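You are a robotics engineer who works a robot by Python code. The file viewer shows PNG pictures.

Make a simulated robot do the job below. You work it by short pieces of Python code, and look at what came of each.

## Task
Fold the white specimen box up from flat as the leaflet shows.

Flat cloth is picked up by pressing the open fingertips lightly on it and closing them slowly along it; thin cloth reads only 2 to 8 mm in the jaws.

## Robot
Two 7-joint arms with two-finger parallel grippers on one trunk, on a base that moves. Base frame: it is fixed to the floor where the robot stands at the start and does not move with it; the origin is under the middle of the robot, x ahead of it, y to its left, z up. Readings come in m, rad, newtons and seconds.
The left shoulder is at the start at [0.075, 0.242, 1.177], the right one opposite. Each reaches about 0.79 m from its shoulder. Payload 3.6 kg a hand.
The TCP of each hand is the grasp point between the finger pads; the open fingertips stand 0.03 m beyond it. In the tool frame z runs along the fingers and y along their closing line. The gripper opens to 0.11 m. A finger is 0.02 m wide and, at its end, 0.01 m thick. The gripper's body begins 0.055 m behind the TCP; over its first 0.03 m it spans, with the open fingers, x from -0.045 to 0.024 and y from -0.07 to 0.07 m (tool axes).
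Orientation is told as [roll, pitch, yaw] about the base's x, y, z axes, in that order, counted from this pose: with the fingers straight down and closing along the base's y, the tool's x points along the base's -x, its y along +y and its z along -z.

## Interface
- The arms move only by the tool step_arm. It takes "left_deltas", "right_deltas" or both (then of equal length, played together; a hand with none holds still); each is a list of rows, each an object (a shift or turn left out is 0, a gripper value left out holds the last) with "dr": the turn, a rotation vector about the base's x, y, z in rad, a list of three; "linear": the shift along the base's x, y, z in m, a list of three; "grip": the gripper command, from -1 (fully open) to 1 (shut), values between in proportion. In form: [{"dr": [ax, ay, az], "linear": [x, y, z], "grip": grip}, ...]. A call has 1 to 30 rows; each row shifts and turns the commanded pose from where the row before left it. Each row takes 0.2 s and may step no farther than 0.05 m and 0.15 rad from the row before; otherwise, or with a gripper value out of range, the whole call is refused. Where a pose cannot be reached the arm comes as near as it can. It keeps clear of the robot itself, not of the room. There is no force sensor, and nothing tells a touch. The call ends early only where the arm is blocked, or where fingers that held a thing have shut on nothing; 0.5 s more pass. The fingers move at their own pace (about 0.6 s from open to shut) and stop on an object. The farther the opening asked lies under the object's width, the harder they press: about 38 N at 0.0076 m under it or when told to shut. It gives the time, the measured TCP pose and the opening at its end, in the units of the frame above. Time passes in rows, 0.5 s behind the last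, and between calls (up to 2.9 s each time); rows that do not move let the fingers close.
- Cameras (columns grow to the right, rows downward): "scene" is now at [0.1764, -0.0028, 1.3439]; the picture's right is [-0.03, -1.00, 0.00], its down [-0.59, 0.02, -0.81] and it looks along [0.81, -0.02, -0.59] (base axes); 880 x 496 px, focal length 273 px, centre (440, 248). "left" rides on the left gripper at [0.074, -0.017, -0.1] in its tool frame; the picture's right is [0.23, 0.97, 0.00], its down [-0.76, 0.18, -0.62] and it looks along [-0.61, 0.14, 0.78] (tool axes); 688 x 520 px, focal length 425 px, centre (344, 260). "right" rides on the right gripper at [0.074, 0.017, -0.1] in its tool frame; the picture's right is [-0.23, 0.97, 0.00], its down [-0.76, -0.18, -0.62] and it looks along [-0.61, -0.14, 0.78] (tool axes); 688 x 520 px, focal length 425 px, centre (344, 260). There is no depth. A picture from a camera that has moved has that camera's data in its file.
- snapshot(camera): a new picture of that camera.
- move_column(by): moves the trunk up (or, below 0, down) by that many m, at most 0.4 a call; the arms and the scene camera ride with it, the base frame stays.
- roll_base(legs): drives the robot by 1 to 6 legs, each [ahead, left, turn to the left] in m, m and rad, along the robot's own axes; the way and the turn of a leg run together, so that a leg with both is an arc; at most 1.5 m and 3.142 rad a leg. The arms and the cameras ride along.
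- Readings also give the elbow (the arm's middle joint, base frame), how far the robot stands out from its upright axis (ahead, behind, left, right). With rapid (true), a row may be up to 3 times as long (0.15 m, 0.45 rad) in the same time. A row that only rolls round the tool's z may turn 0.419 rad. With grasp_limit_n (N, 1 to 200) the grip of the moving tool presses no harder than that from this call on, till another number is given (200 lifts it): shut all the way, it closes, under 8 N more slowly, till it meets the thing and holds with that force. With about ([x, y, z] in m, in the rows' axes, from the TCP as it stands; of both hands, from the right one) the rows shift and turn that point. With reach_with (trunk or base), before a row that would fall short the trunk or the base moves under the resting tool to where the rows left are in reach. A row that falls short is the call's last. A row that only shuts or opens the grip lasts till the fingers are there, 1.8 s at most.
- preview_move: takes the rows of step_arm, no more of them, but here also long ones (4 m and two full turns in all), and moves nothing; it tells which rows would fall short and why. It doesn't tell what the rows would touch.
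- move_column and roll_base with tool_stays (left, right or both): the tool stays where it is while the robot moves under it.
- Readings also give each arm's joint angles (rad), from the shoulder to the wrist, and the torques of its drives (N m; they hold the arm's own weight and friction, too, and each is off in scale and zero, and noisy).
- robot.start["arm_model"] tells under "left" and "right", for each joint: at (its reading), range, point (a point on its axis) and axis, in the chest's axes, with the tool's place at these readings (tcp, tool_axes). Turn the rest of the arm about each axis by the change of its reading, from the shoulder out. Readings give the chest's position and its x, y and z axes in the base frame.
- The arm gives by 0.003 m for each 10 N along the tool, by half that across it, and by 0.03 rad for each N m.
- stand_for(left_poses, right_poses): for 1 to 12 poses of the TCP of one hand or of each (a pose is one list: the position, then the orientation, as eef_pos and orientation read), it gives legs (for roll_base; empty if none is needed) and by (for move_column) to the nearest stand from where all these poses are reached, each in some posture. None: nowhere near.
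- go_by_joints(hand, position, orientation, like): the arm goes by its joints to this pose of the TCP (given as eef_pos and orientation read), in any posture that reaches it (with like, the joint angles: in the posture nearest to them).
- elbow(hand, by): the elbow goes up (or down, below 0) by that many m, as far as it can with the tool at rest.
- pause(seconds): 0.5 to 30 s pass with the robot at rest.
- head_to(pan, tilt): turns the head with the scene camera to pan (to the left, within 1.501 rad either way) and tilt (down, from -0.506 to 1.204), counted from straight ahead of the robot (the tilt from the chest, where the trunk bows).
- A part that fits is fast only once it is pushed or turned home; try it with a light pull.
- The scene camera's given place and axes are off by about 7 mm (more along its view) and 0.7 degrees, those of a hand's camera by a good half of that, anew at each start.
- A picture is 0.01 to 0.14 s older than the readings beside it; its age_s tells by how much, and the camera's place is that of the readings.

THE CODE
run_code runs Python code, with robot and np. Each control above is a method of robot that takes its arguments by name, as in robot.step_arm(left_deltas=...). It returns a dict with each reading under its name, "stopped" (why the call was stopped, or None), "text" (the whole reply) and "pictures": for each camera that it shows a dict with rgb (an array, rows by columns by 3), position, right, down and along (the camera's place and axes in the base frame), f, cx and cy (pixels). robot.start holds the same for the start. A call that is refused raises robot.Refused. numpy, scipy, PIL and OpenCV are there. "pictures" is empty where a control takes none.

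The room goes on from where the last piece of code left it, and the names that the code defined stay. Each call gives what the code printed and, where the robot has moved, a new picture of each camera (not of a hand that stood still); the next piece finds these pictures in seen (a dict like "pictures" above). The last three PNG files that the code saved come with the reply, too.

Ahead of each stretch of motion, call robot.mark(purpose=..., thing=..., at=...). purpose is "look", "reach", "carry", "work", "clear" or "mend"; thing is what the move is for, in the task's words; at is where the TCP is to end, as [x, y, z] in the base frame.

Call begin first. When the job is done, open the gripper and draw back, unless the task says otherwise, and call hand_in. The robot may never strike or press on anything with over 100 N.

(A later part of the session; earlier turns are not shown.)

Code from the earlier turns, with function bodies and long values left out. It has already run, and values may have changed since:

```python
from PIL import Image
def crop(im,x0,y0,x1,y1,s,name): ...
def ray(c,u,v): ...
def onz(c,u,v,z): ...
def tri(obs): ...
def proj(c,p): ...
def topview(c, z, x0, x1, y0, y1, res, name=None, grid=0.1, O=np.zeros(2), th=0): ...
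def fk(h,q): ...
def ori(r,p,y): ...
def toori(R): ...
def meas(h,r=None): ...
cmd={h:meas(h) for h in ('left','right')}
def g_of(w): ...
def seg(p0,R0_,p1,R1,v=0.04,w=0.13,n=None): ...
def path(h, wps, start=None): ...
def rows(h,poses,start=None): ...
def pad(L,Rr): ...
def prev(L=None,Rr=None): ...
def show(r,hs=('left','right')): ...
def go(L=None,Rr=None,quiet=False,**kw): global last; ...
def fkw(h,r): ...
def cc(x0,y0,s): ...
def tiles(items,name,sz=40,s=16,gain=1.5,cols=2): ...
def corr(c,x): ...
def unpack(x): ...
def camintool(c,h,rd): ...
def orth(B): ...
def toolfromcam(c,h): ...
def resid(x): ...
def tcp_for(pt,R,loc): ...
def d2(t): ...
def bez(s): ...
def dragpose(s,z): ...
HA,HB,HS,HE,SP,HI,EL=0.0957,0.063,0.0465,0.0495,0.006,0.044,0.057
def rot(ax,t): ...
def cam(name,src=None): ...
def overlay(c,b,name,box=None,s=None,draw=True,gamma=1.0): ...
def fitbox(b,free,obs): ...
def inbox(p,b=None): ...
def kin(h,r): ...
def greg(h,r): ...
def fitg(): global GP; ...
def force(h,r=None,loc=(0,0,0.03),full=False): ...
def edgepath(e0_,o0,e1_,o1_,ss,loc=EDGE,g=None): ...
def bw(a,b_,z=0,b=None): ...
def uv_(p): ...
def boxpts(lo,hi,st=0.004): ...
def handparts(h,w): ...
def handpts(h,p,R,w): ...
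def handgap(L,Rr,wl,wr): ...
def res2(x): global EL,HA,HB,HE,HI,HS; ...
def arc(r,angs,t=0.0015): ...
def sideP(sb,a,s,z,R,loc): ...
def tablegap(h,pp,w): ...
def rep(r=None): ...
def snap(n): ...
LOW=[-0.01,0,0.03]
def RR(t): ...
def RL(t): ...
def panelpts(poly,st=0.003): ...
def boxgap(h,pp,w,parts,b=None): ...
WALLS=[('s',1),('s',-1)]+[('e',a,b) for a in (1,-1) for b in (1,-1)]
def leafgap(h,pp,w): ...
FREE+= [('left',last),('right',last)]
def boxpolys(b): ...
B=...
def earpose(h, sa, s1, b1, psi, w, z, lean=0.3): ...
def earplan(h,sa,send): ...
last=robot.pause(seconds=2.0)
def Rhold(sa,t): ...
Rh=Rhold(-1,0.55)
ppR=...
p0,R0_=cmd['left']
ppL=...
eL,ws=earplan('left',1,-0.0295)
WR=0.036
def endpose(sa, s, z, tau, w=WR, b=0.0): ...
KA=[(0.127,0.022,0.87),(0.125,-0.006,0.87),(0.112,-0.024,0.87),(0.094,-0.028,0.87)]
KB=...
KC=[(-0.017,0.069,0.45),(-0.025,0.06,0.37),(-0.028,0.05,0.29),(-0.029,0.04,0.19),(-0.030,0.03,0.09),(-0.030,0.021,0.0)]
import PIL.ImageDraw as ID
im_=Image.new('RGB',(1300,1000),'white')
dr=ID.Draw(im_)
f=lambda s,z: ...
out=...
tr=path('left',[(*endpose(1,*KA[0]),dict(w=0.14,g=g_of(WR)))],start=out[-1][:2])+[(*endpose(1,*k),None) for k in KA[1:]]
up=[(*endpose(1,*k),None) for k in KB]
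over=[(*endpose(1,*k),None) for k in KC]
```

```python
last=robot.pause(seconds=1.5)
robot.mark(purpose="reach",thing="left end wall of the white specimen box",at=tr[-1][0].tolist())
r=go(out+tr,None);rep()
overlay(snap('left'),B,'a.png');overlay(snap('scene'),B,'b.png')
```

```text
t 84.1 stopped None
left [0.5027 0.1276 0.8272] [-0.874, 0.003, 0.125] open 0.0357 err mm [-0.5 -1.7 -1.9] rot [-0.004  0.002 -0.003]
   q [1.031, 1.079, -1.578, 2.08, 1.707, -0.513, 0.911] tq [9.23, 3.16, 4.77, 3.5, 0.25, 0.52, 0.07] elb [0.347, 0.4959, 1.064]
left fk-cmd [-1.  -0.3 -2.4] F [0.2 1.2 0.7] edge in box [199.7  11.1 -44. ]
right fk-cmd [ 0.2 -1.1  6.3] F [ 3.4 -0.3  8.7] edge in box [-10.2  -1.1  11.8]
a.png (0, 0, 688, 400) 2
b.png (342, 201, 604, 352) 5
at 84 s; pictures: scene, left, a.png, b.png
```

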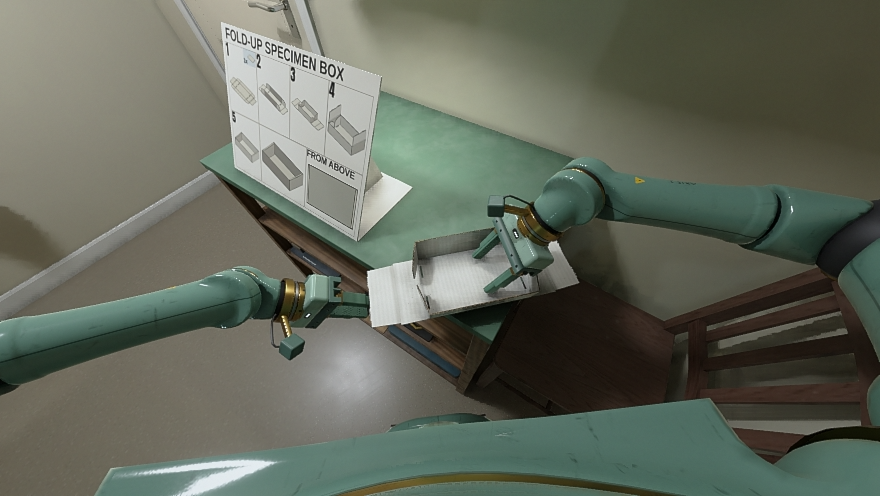

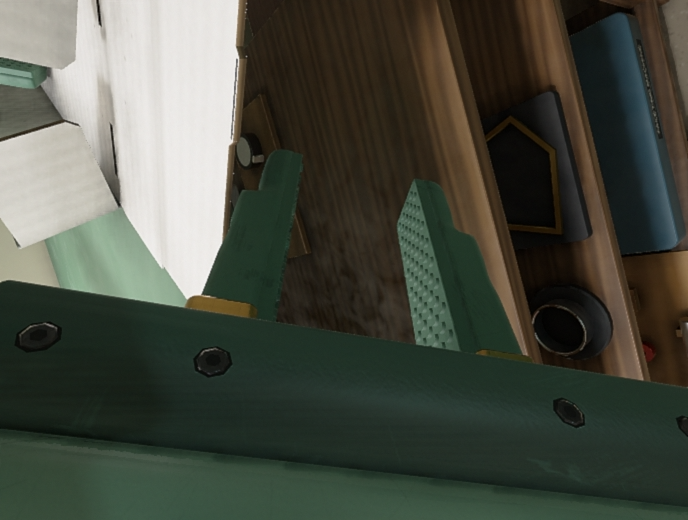

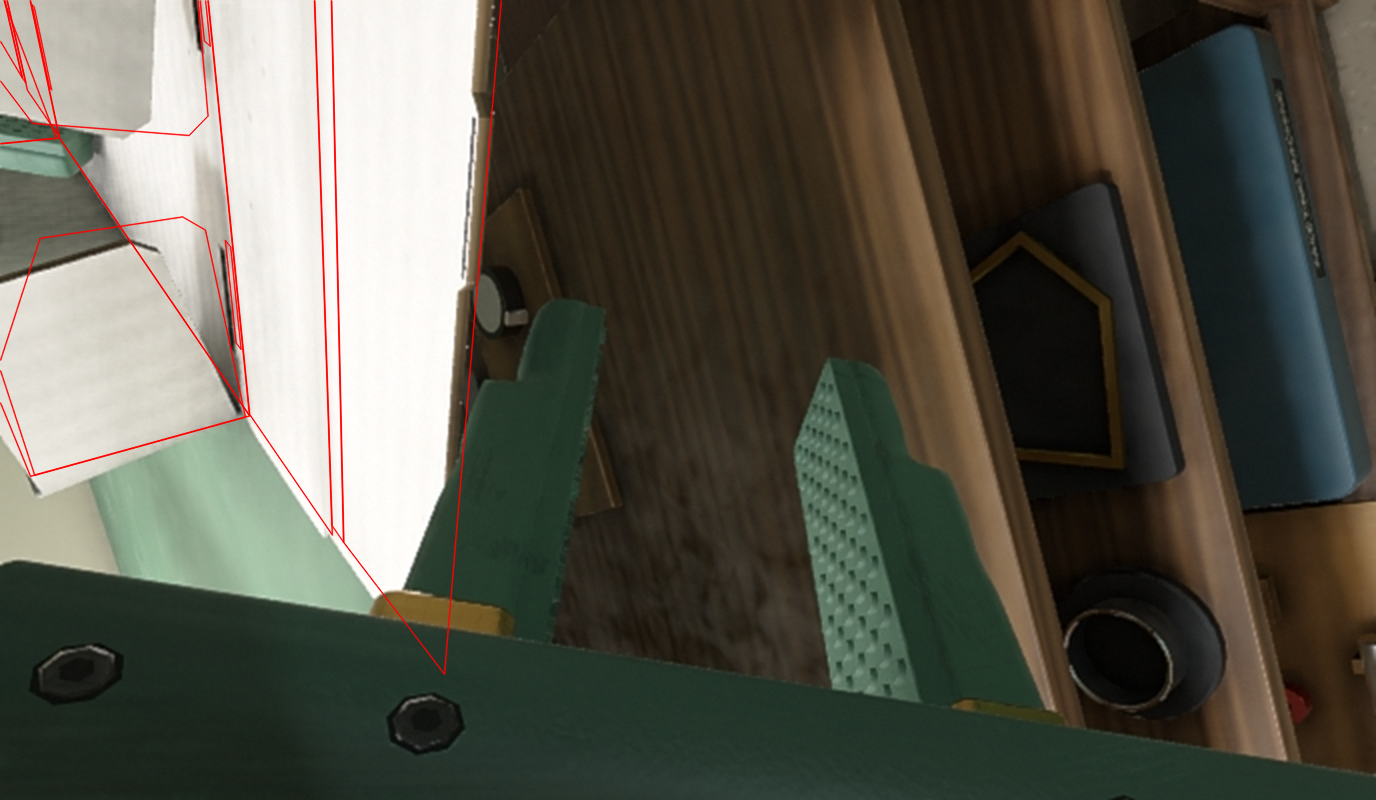

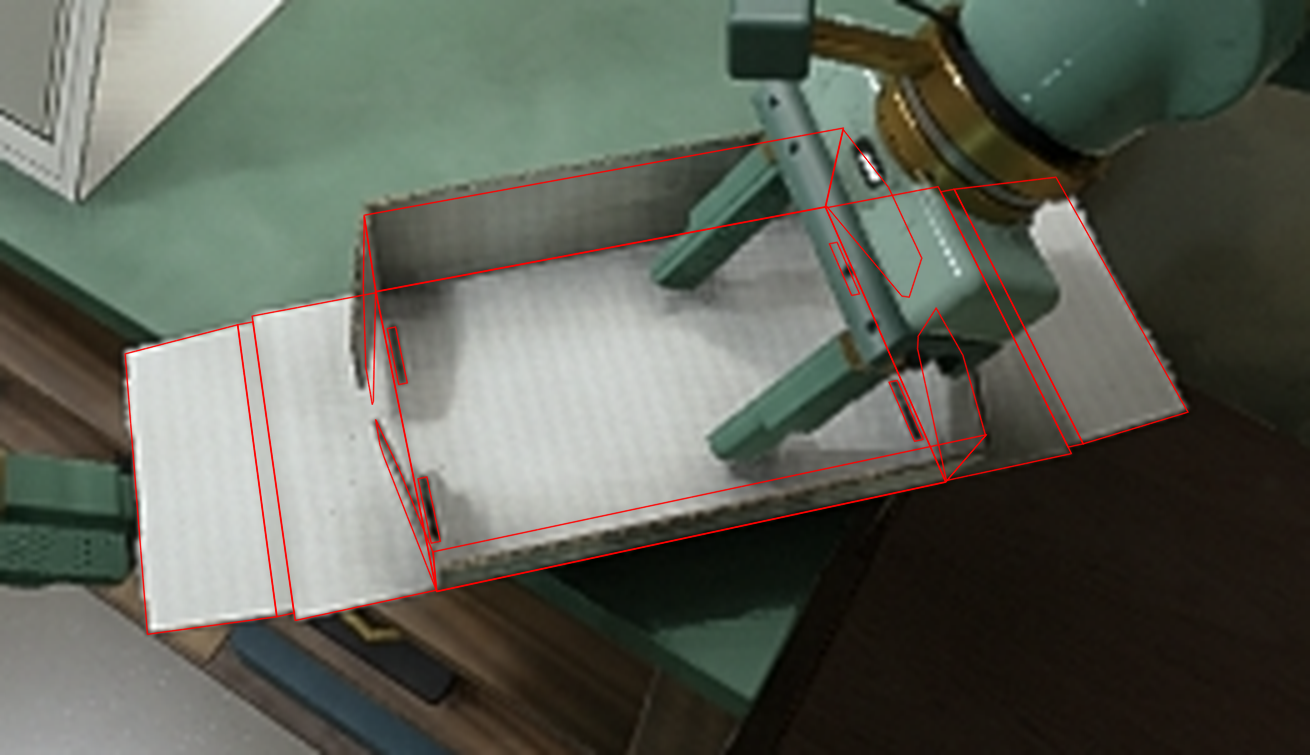

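```python
B.update({('s',1):np.radians(78),('s',-1):np.radians(78)})
robot.mark(purpose="work",thing="left end wall of the white specimen box",at=up[-1][0].tolist())
r=go(up,None);rep()
B.update({('w',1):np.radians(88),('p',1):np.radians(15),('i',1):np.radians(15),('e',1,1):np.radians(88),('e',1,-1):np.radians(88)})
overlay(snap('left'),B,'a.png');overlay(snap('scene'),B,'b.png',draw=False)
```

```text
t 86.1 stopped None
left [0.5153 0.0247 0.9405] [-0.52, -0.003, 0.132] open 0.0359 err mm [-1.  -2.4 -2.1] rot [ 0.    -0.003  0.004]
   q [1.504, 0.66, -1.588, 2.227, 1.599, -1.223, 2.056] tq [12.76, -1.29, 6.01, 1.04, 0.02, 0.58, 0.08] elb [0.4763, 0.4062, 1.1174]
left fk-cmd [-2.  -1.4 -0.4] F [ 0.4 -0.7 -1.4] edge in box [103.7  12.   64.7]
right fk-cmd [ 0.8 -1.1  6.9] F [ 3.3 -0.2  9.2] edge in box [-10.2  -1.8  12.4]
a.png (0, 0, 688, 400) 2
b.png (389, 200, 604, 344) 6
at 86 s; pictures: scene, left, a.png, b.png
```

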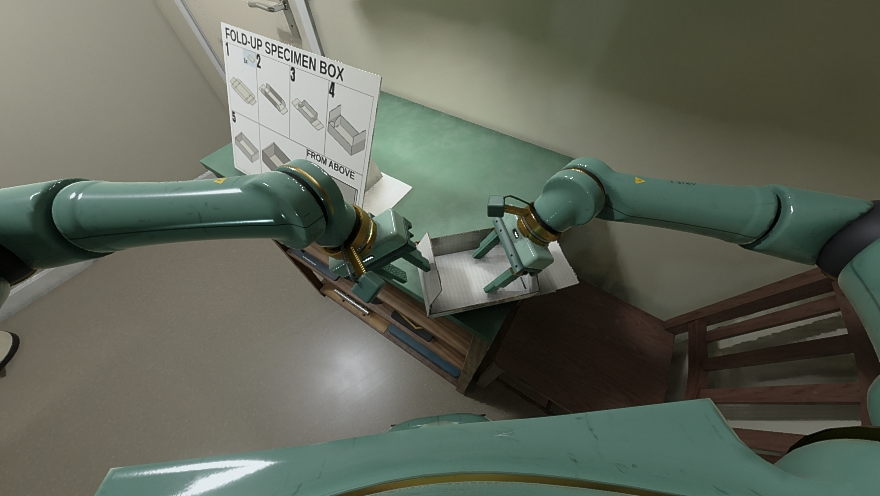

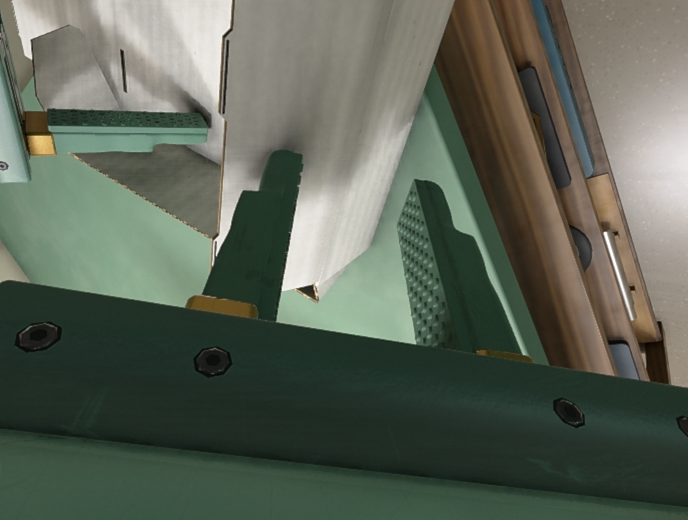

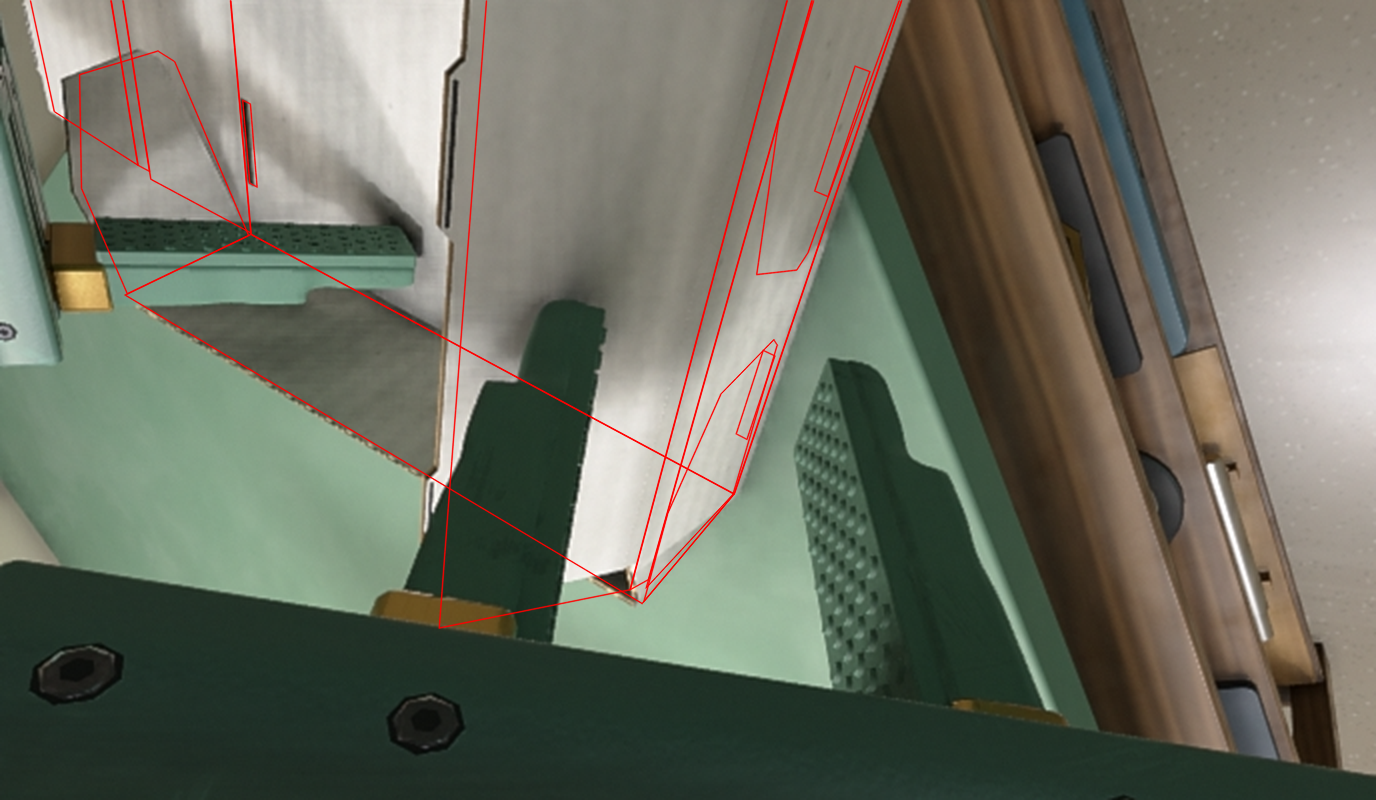

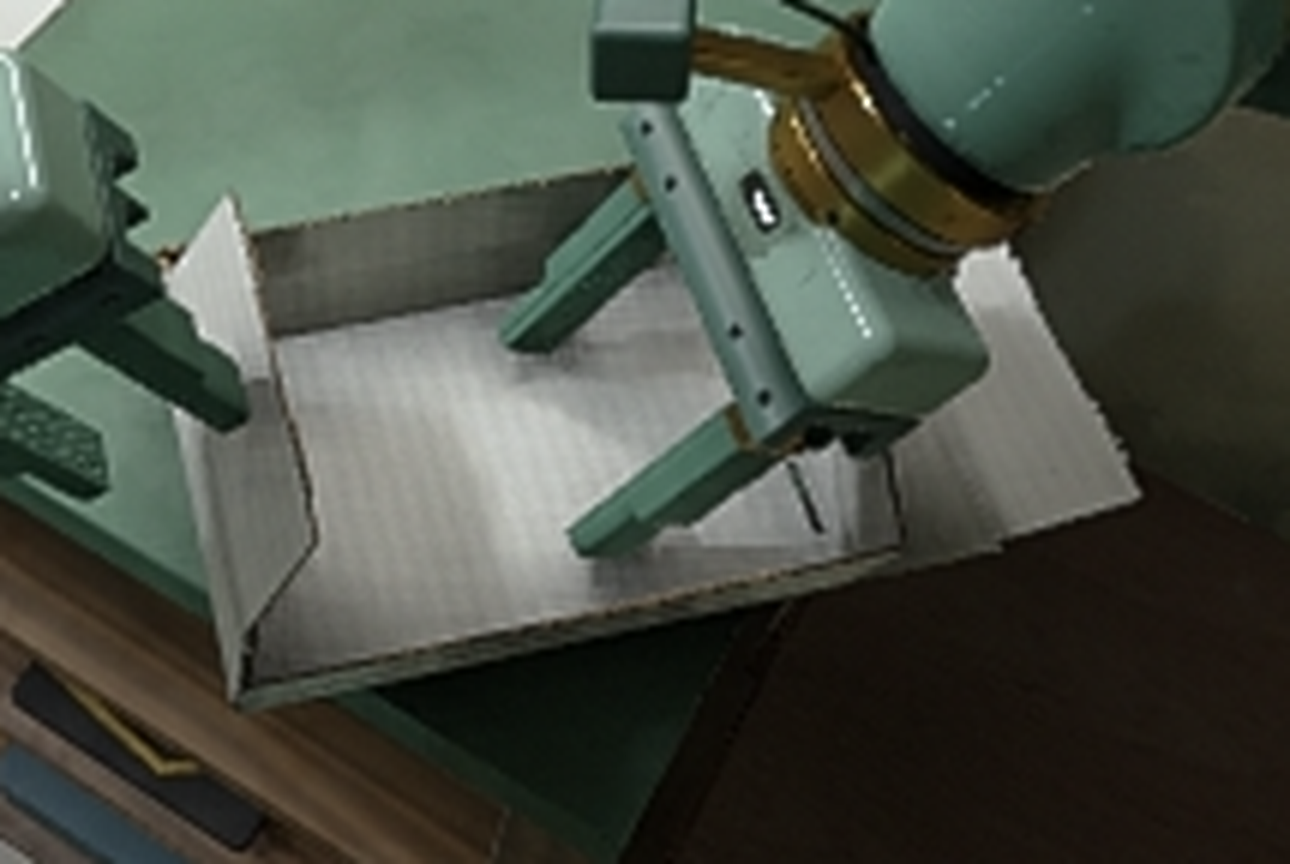

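```python
cmd['left']=(cmd['left'][0]+[-0.001,-0.001,-0.001],cmd['left'][1])
robot.mark(purpose="work",thing="left inner wall of the white specimen box",at=over[-1][0].tolist())
r=go(over,None);rep()
B.update({('w',1):np.radians(86),('p',1):np.radians(70),('i',1):np.radians(70)})
overlay(snap('left'),B,'a.png',draw=False);overlay(snap('scene'),B,'b.png',draw=False)
```

```text
t: 87.7
left_eef_pos: [0.5248, -0.0086, 0.9308]
left_orientation: [-0.103, -0.006, 0.131]
left_opening: 0.0359
left_joint angles: [1.737, 0.272, -1.77, 1.951, 1.923, -1.531, 2.267]
left_joint torques: [12.03, -2.07, 4.16, -0.13, 0.16, 0.1, 0.05]
left_elbow: [0.5219, 0.297, 1.1776]
right_eef_pos: [0.5391, -0.1275, 0.8829]
right_orientation: [0.001, 0.549, -1.447]
right_opening: 0.0641
right_joint angles: [1.267, 0.918, -1.47, 2.059, -1.943, 1.183, -0.976]
right_joint torques: [10.61, 2.32, 5.06, 0.58, -0.24, -0.01, -0.12]
right_elbow: [0.4106, -0.4762, 1.0847]
left joints allow a turn about the tool's z of: [5.76, -1.745]
trunk travel left (down, up): [-0.294, 0.469]
robot x, y, heading: [0.1391, -0.0046, 0.011]
stands out: [0.466, 0.288, 0.357, 0.536]
chest position: [0.1956, -0.0047, 1.18]
chest axes: [[0.9881, 0.0043, -0.154], [-0.0044, 1.0, -0.0003], [0.154, 0.001, 0.9881]]
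head pan, tilt: [-0.098, 0.977]
stopped in row 6 (left hand): the arm was blocked; the commanded pose is now the measured one
t 87.7 stopped stopped in row 6 (left hand): the arm was blocked; the commanded pose is now the measured one
left [ 0.5248 -0.0086  0.9308] [-0.103, -0.006, 0.131] open 0.0359 err mm [0. 0. 0.] rot [0. 0. 0.]
   q [1.737, 0.272, -1.77, 1.951, 1.923, -1.531, 2.267] tq [12.03, -2.07, 4.16, -0.13, 0.16, 0.1, 0.05] elb [0.5219, 0.297, 1.1776]
left fk-cmd [-0.8  0.   0.3] F [ 0.7 -0.6  4.9] edge in box [80.3  6.7 49.7]
right fk-cmd [ 1.8 -3.3  6.5] F [0.8 1.5 1.5] edge in box [-12.6  -2.6  11.9]
a.png (0, 0, 688, 400) 2
b.png (388, 200, 604, 344) 6
at 88 s; pictures: scene, left, a.png, b.png
```

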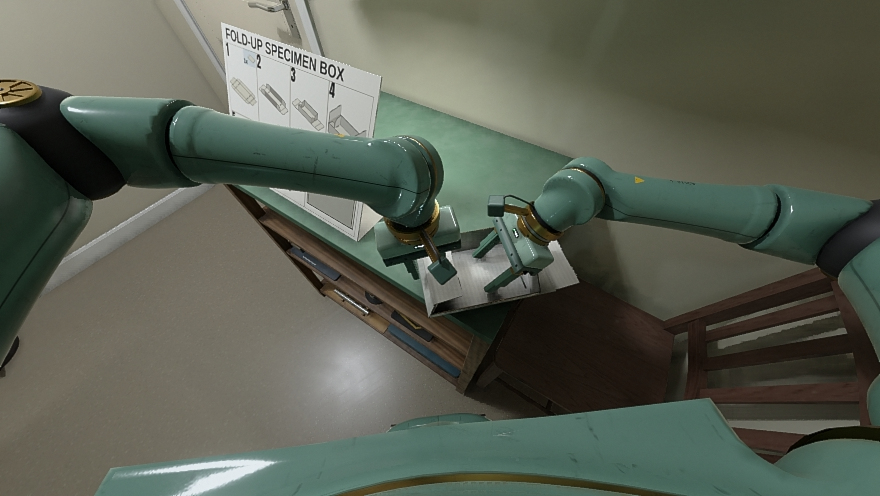

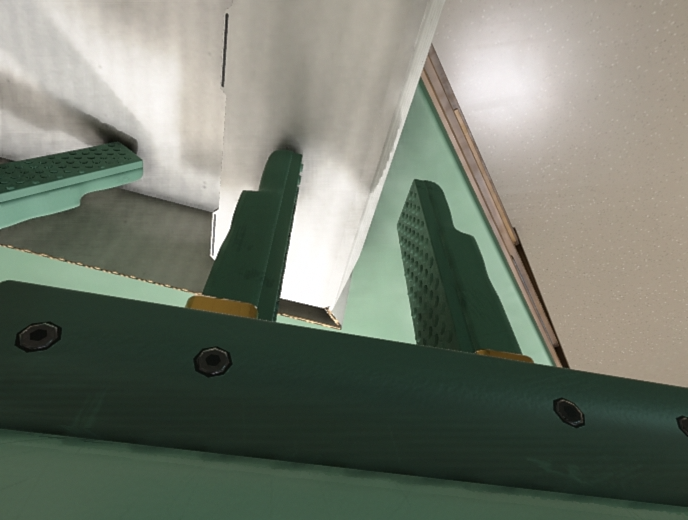

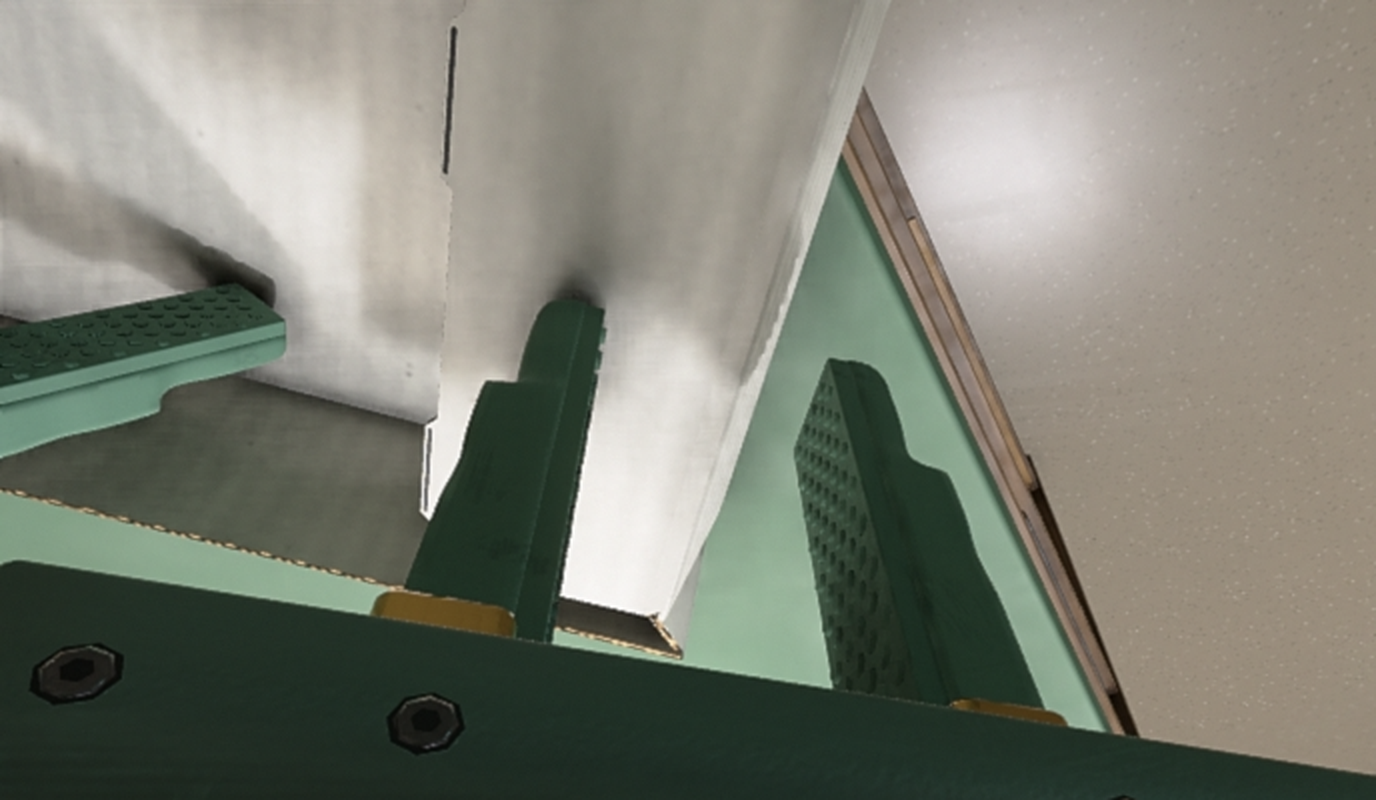

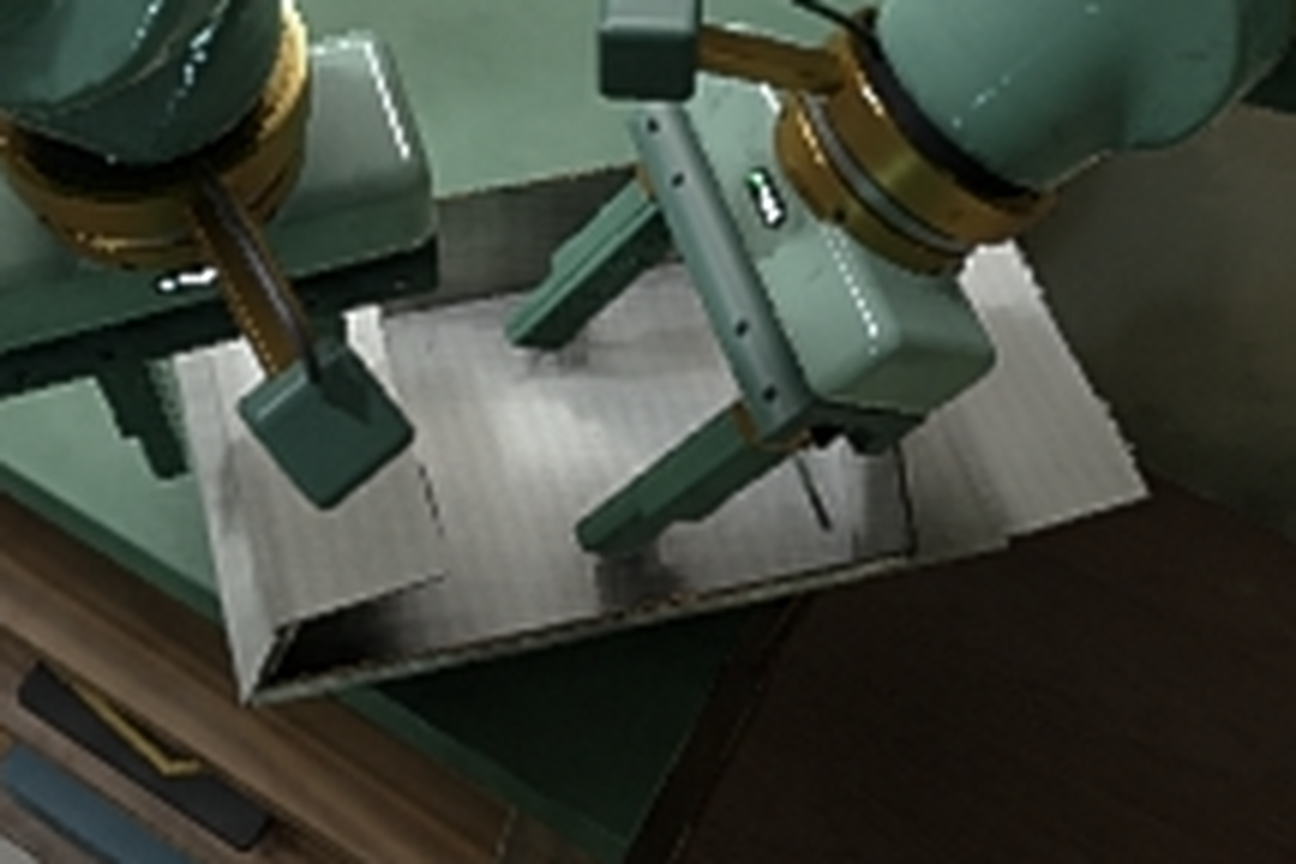

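```python
def snapavg(n,k=6):
    cs_=[snap(n) for _ in range(k)];c=dict(cs_[0]);c['rgb']=np.mean([x['rgb'].astype(float) for x in cs_],0).astype(np.uint8);return c
cs=snapavg('scene');cl=snapavg('left');cr=snap('right')
overlay(cs,B,'a.png',box=(405,255,485,325),s=16,draw=False,gamma=0.6);overlay(cl,B,'b.png',box=(240,220,400,345),s=8,draw=False,gamma=1.0)
B=fitbox(B,['x','y','th',('s',1),('s',-1),('w',1),('p',1),('i',1)],[(cs,('i',-1),1,(388+1150/6,200+495/6)),(cs,('slot',-1,1),1,(388+826/6,200+530/6)),(cs,('s',1),1,(388+252/6,200+692/6)),(cs,('i',1),1,(388+447/6,200+575/6)),(cs,('w',1),1,(388+278/6,200+628/6)),(cl,('s',-1),1,(341,328)),(cl,('w',1),2,(336,311)),(cl,'floor',3,(351,273))])
```

```text
a.png (405, 255, 485, 325) 16
b.png (240, 220, 400, 345) 8
{'x': 0.5372, 'y': -0.0916, 'th': 1.6885, ('s', 1): np.float64(69.7), ('s', -1): np.float64(82.8), ('w', 1): np.float64(97.3), ('p', 1): np.float64(85.7), ('i', 1): np.float64(1.1)} res [ -1.4  -0.9  -1.9  -1.5  -0.7   0.1  -2.4  -0.7  -3.2  -0.9   1.1   0.4
  -5.3  10.8   2.8 -14.9]
at 88 s; pictures: a.png, b.png
```

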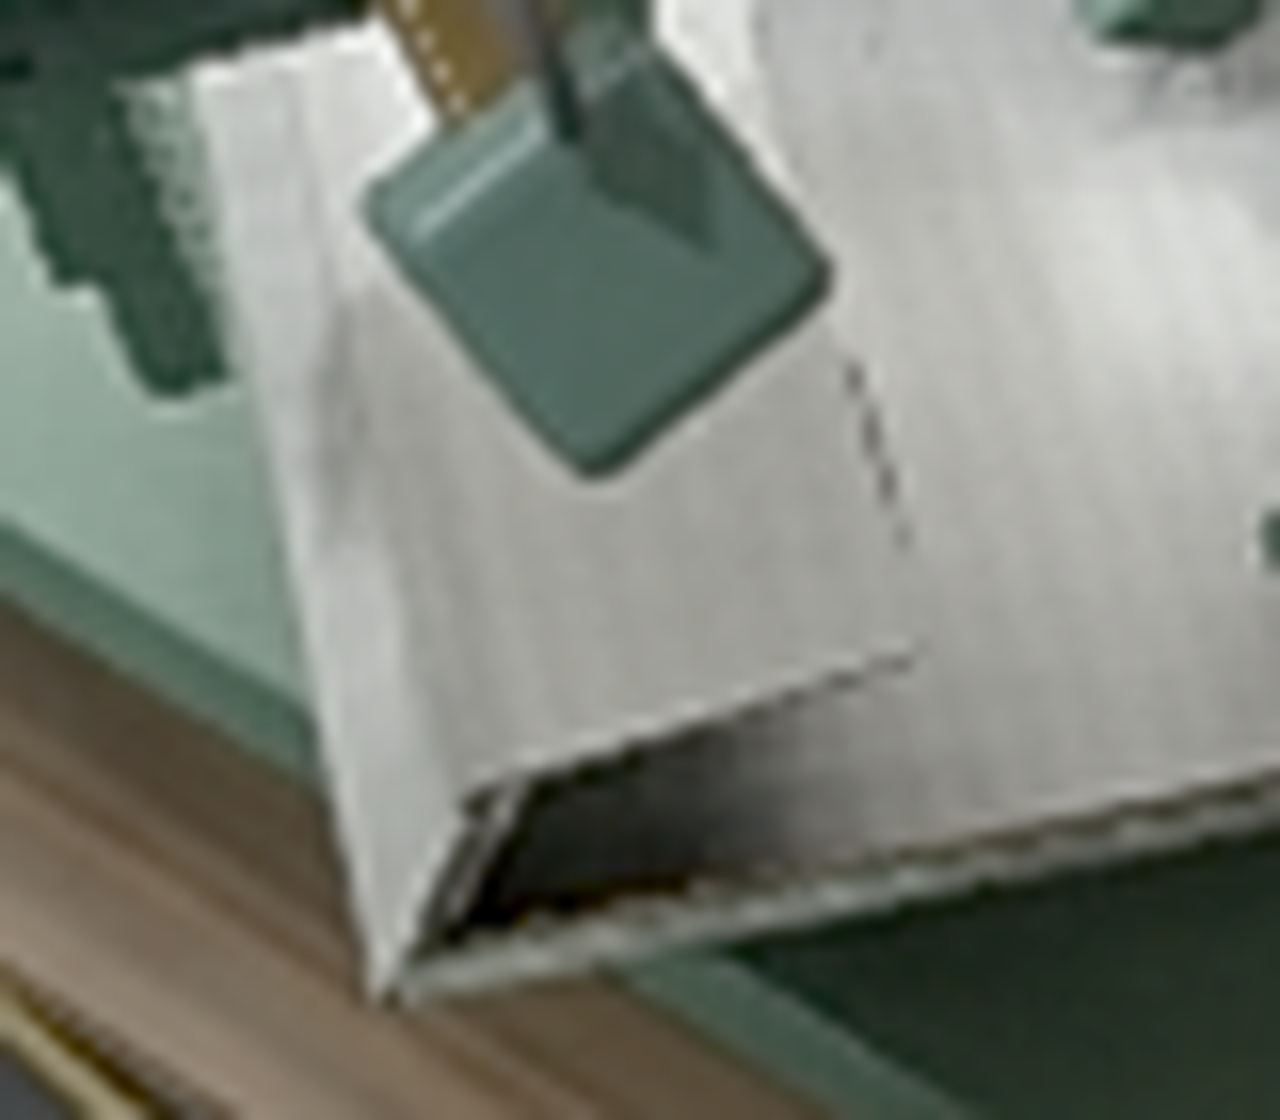

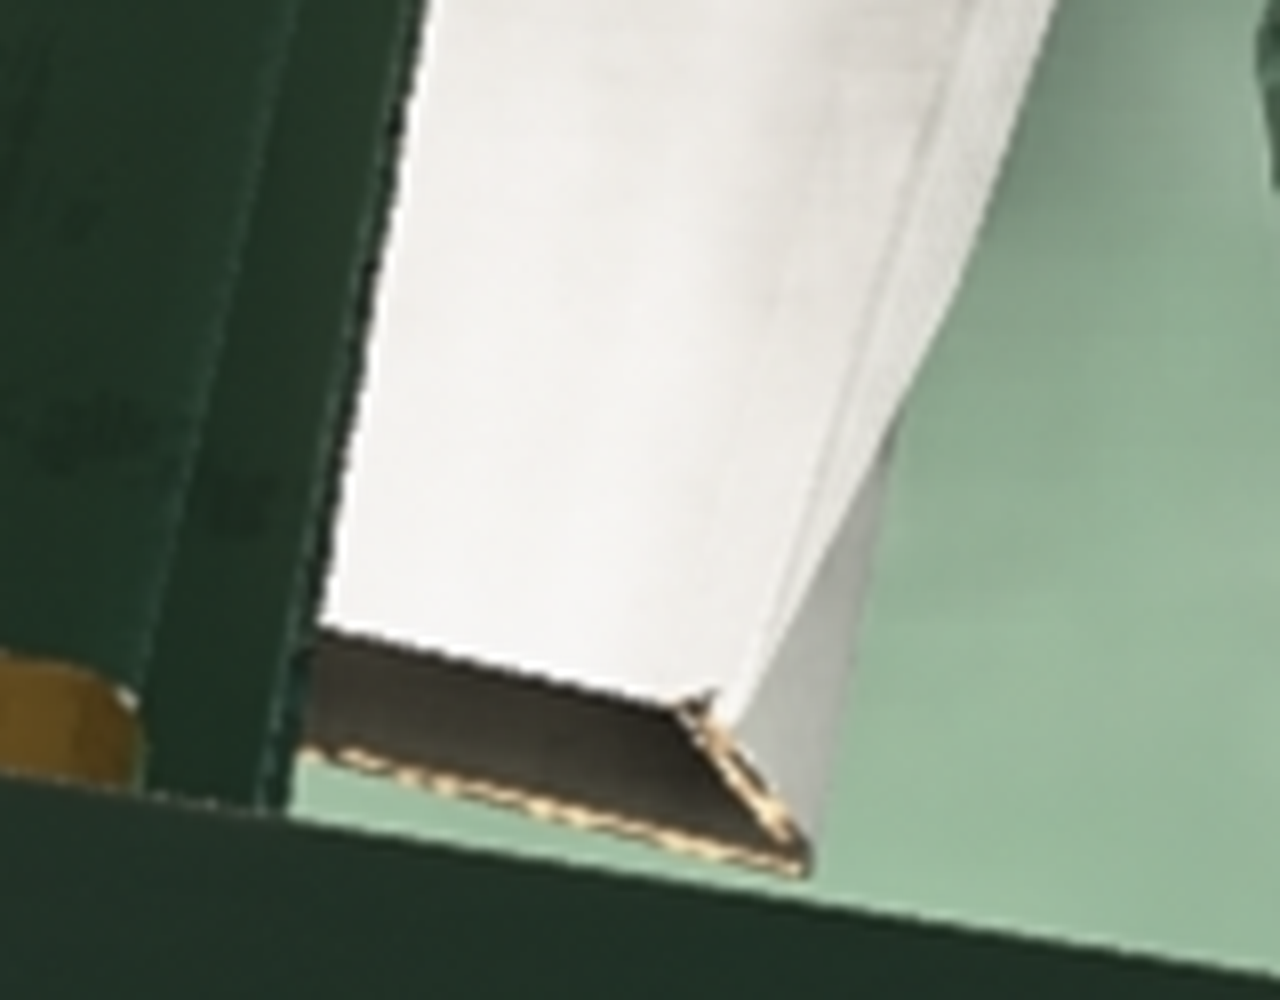

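```python
sv=cc(405,255,16)
B=fitbox(B,['x','y','th',('s',1),('s',-1),('w',1),('p',1),('i',1)],[(cs,('i',-1),1,(388+1150/6,200+495/6)),(cs,('slot',-1,1),1,(388+826/6,200+530/6)),(cs,('s',1),1,sv(410,965)),(cs,('i',1),1,sv(925,652)),(cs,('w',1),1,sv(470,812)),(cs,'floor',0,sv(400,990)),(cl,('s',-1),1,(340,328)),(cl,('w',1),2,(330,310)),(cl,'floor',3,(356,259))])
cmd['right']=(fkw('right',last)[0],meas('right')[1]);cmd['left']=(fkw('left',last)[0],meas('left')[1])
p,R=cmd['left'];print(inbox(p+R@[0,-0.018,0.03])-[HA,0,0])
W2=0.027
pp=[(*endpose(1,-0.023,0.057,0.2,0.033),g_of(0.033)),(*endpose(1,-0.015,0.062,0.31,0.03),g_of(0.03)),(*endpose(1,-0.009,0.064,0.42,W2),g_of(W2))]
robot.mark(purpose="mend",thing="left inner wall of the white specimen box",at=pp[-1][0].tolist())
r=go(pp,[(cmd['right'][0]+[0,0,-0.004],cmd['right'][1],None)]);rep()
overlay(snap('left'),B,'a.png',draw=False);overlay(snapavg('scene'),B,'b.png',draw=False,gamma=0.7)
```

```text
{'x': 0.5343, 'y': -0.0925, 'th': 1.6957, ('s', 1): np.float64(73.8), ('s', -1): np.float64(76.6), ('w', 1): np.float64(99.6), ('p', 1): np.float64(80.3), ('i', 1): np.float64(-0.4)} res [-0.5 -0.2 -1.  -0.4 -0.6  0.1 -0.3 -0.  -1.  -0.2 -0.5  0.6  1.7  0.7
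 -2.1  4.5 -0.5 -6.3]
[-0.0308 -0.0005  0.0516]
t 88.8 stopped None
left [0.5197 0.0151 0.935 ] [-0.412, -0.001, 0.128] open 0.0271 err mm [-0.9 -1.4 -2.4] rot [0.008 0.    0.003]
   q [1.583, 0.559, -1.656, 2.154, 1.67, -1.297, 2.112] tq [12.09, -1.6, 5.86, 0.56, 0.17, 0.31, 0.0] elb [0.4917, 0.3786, 1.1355]
right [ 0.5391 -0.1277  0.8826] [0.002, 0.552, -1.445] open 0.064 err mm [0.6 0.2 2.8] rot [ 0.003 -0.     0.001]
   q [1.262, 0.918, -1.468, 2.056, -1.937, 1.178, -0.983] tq [7.9, 3.2, 2.68, -0.9, -1.1, 0.28, -0.1] elb [0.4106, -0.4762, 1.0847]
left fk-cmd [-0.2  1.1 -1.4] F [ 1.  -1.7 -0.7] edge in box [99.   9.9 57. ]
right fk-cmd [0.7 1.8 2.9] F [-1.   1.8 10.5] edge in box [-9.7 -0.8 11. ]
a.png (0, 0, 688, 400) 2
b.png (389, 199, 603, 342) 6
at 89 s; pictures: scene, left, a.png, b.png
```

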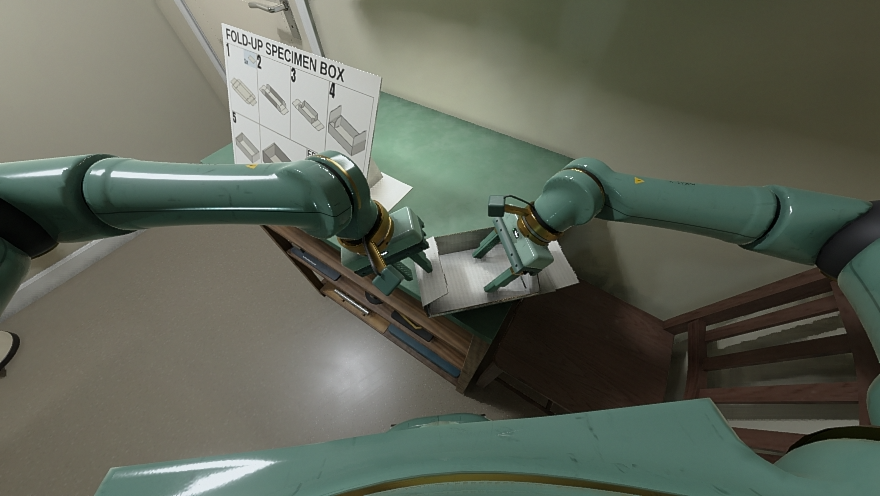

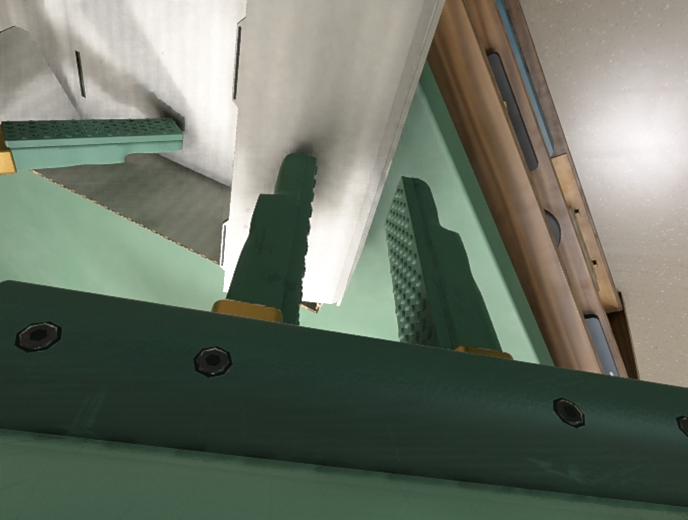

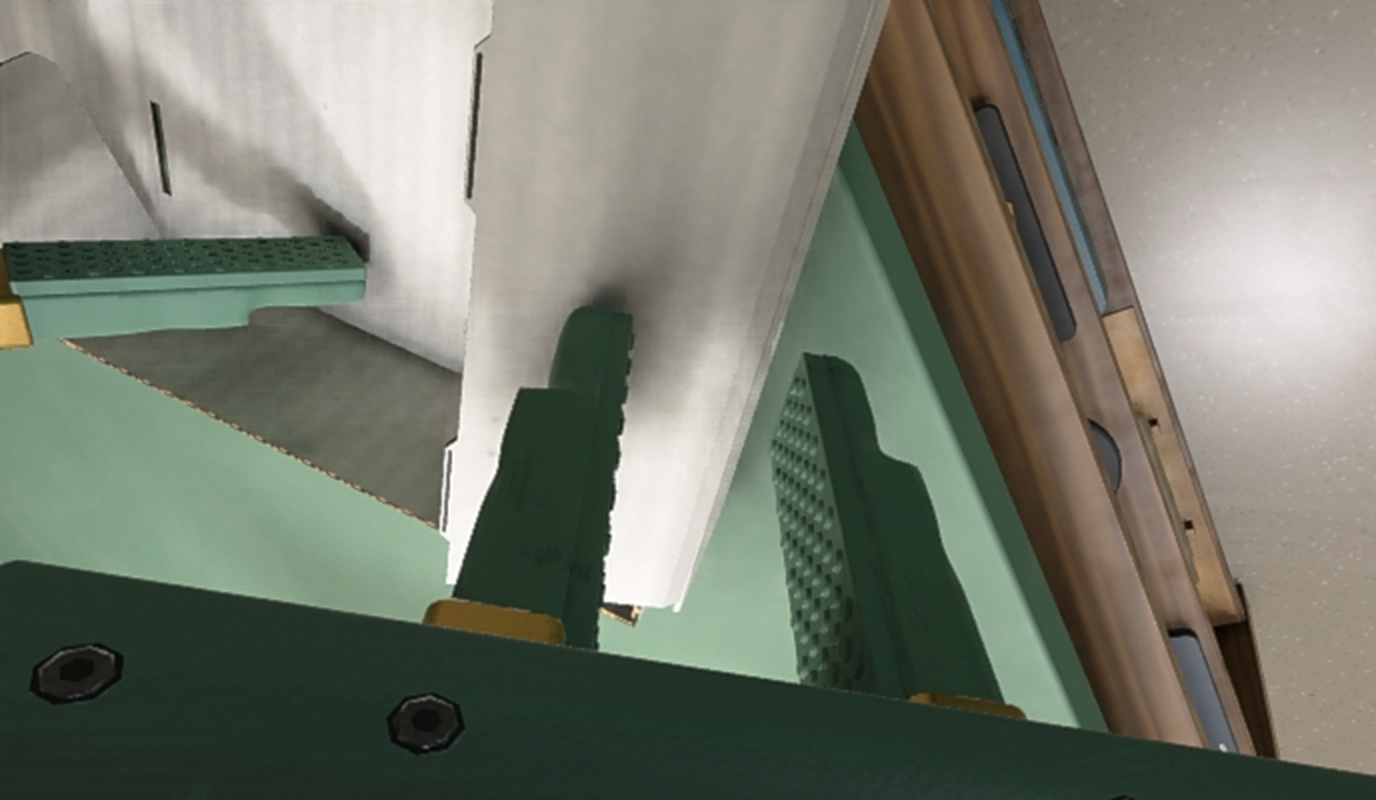

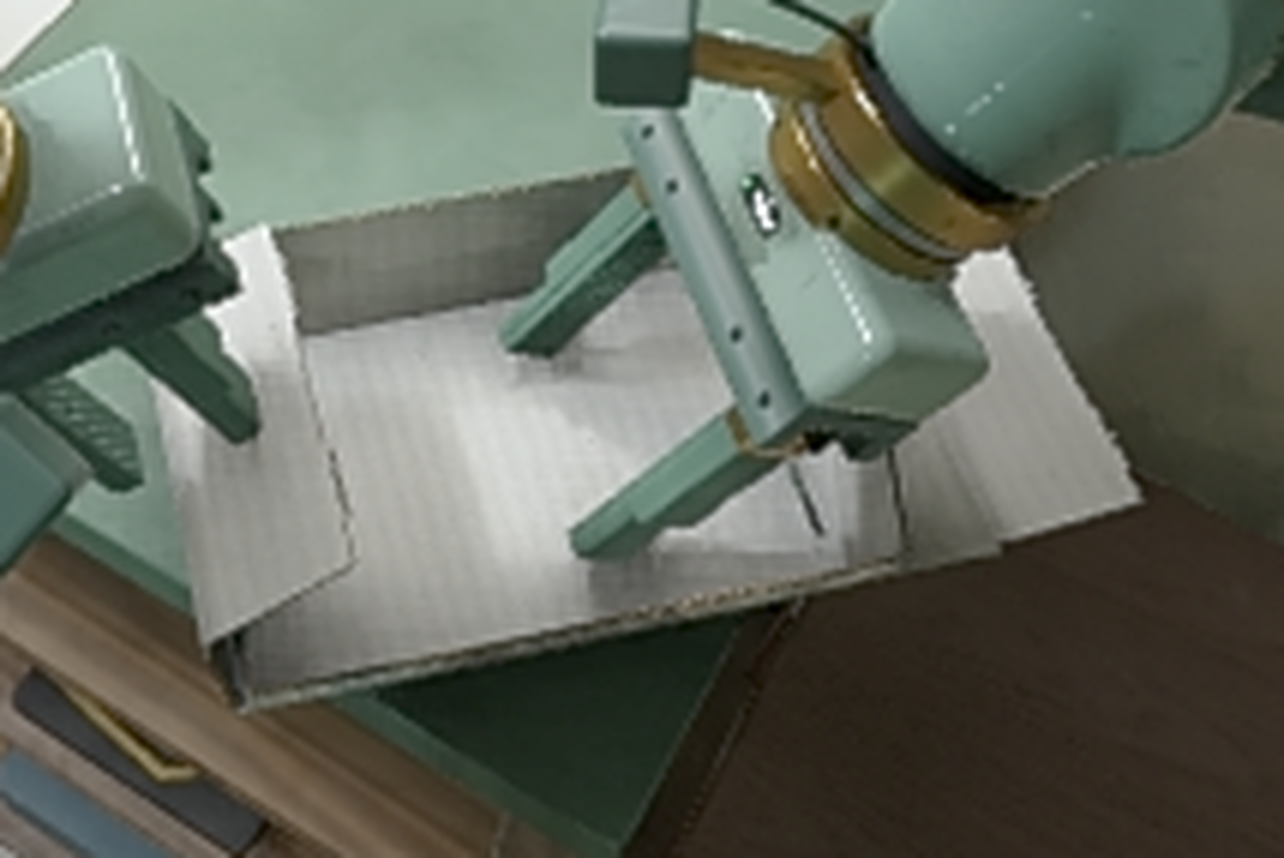

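```python
cs=snapavg('scene');cl=snapavg('left');sv=cc(389,199,6)
B=fitbox(B,['x','y','th',('s',1),('s',-1),('w',1),('i',1)],[(cs,('i',-1),1,sv(1143,500)),(cs,('slot',-1,1),1,sv(818,535)),(cs,('s',1),1,sv(245,703)),(cs,('i',1),1,sv(357,565)),(cs,('w',1),1,sv(203,650)),(cs,('i',1),2,sv(270,222)),(cl,('s',-1),1,(317,312)),(cl,('w',1),2,(339,306)),(cl,('i',1),2,(223,291)),(cl,('slot',-1,-1),1,(86,97))])
p,R=toolfromcam(robot.snapshot(camera='left')['pictures']['left'],'left');print(inbox(p+R@[0,-W2/2,0.03])-[HA,0,0],inbox(p+R@[0,W2/2,0.03])-[HA,0,0])
pl=boxpolys(B);print([ (inbox(pl[k,1][1])-[HA,0,0])[[0,2]] for k in 'wpi'])
overlay(cl,B,'a.png',box=(180,100,460,340))
```

```text
{'x': 0.533, 'y': -0.0946, 'th': 1.6964, ('s', 1): np.float64(74.4), ('s', -1): np.float64(73.6), ('w', 1): np.float64(78.4), ('i', 1): np.float64(-13.2)} res [ 0.8  0.4  0.6  0.3  1.5 -0.3  0.1 -0.4  0.8  1.3  0.1 -0.1  0.8  0.1
 -0.3  1.3  0.1 -0.  -0.1 -0.4]
[-0.0082 -0.0014  0.0627] [ 0.0166 -0.0013  0.052 ]
[array([0.0099, 0.0485]), array([0.0043, 0.0506]), array([-0.032 ,  0.0756])]
a.png (180, 100, 460, 340) 4
at 89 s; pictures: a.png
```

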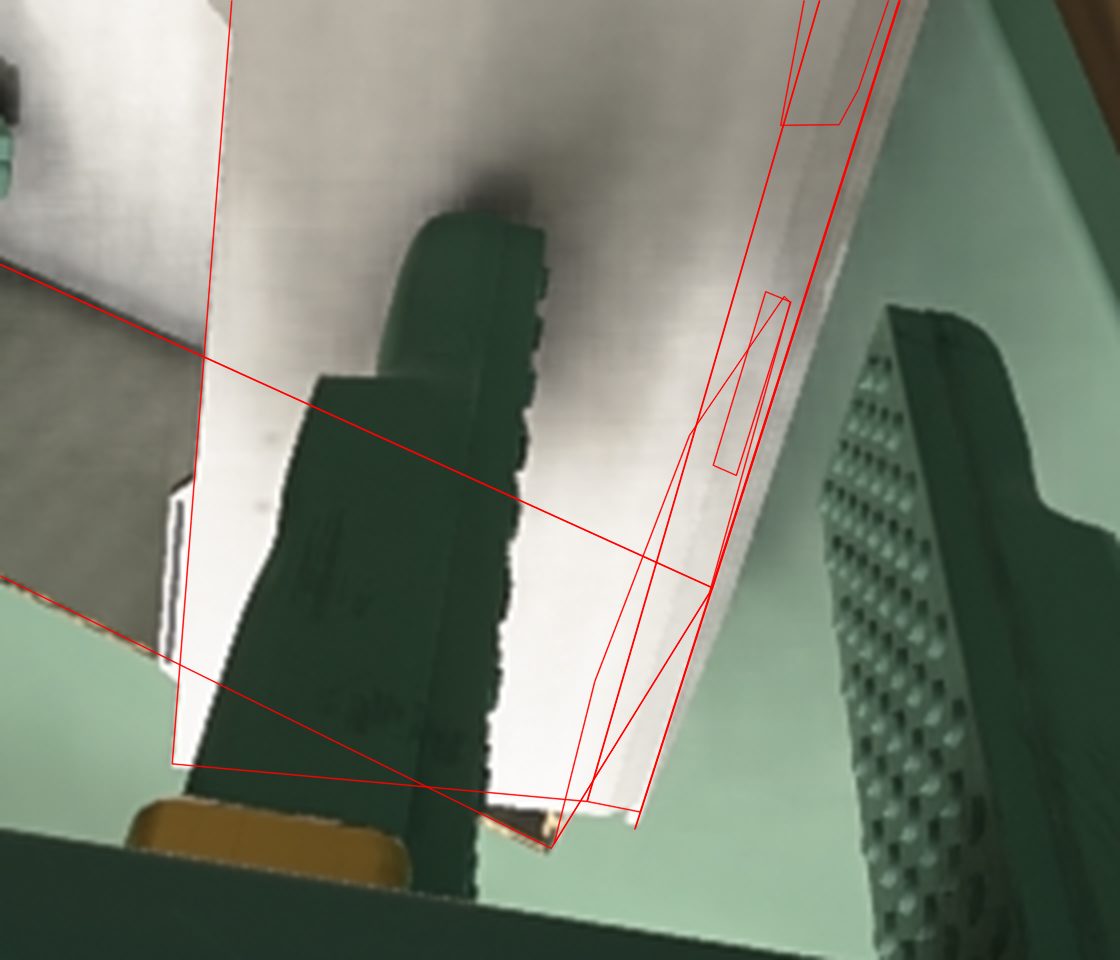

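```python
pp=[(*endpose(1,s,z,t,W2),None) for s,z,t in [(-0.0135,0.060,0.42),(-0.0175,0.0545,0.38),(-0.0195,0.0485,0.32),(-0.0192,0.042,0.25)]]
robot.mark(purpose="work",thing="left inner wall of the white specimen box",at=endpose(1,-0.0195,0.02,0,W2)[0].tolist())
r=go(pp,None);rep()
p,R,_=fkw('left',last);print(inbox(p+R@[0,-W2/2,0.03])-[HA,0,0],inbox(p+R@[0,W2/2,0.03])-[HA,0,0])
overlay(snap('left'),B,'a.png',box=(180,100,460,340),draw=False);overlay(snapavg('scene'),B,'b.png',draw=False,gamma=0.7)
```

```text
t 90.0 stopped None
left [0.5215 0.0005 0.9265] [-0.259, -0.005, 0.128] open 0.0271 err mm [0.5 0.3 7.3] rot [-0.008 -0.006  0.002]
   q [1.648, 0.403, -1.721, 2.049, 1.768, -1.412, 2.201] tq [6.57, -2.6, -1.07, -0.62, 0.2, -0.28, -0.04] elb [0.5098, 0.3308, 1.1514]
left fk-cmd [-0.4  0.3  8.2] F [ 0.   1.4 21.5] edge in box [88.3 10.2 46.9]
right fk-cmd [-0.2  1.1  3.9] F [ 1.  -0.9 10.3] edge in box [-8.4 -1.3 11.9]
[-0.0191  0.0002  0.0504] [0.007  0.0002 0.0435]
a.png (180, 100, 460, 340) 4
b.png (386, 198, 605, 342) 6
at 90 s; pictures: scene, left, a.png, b.png
```

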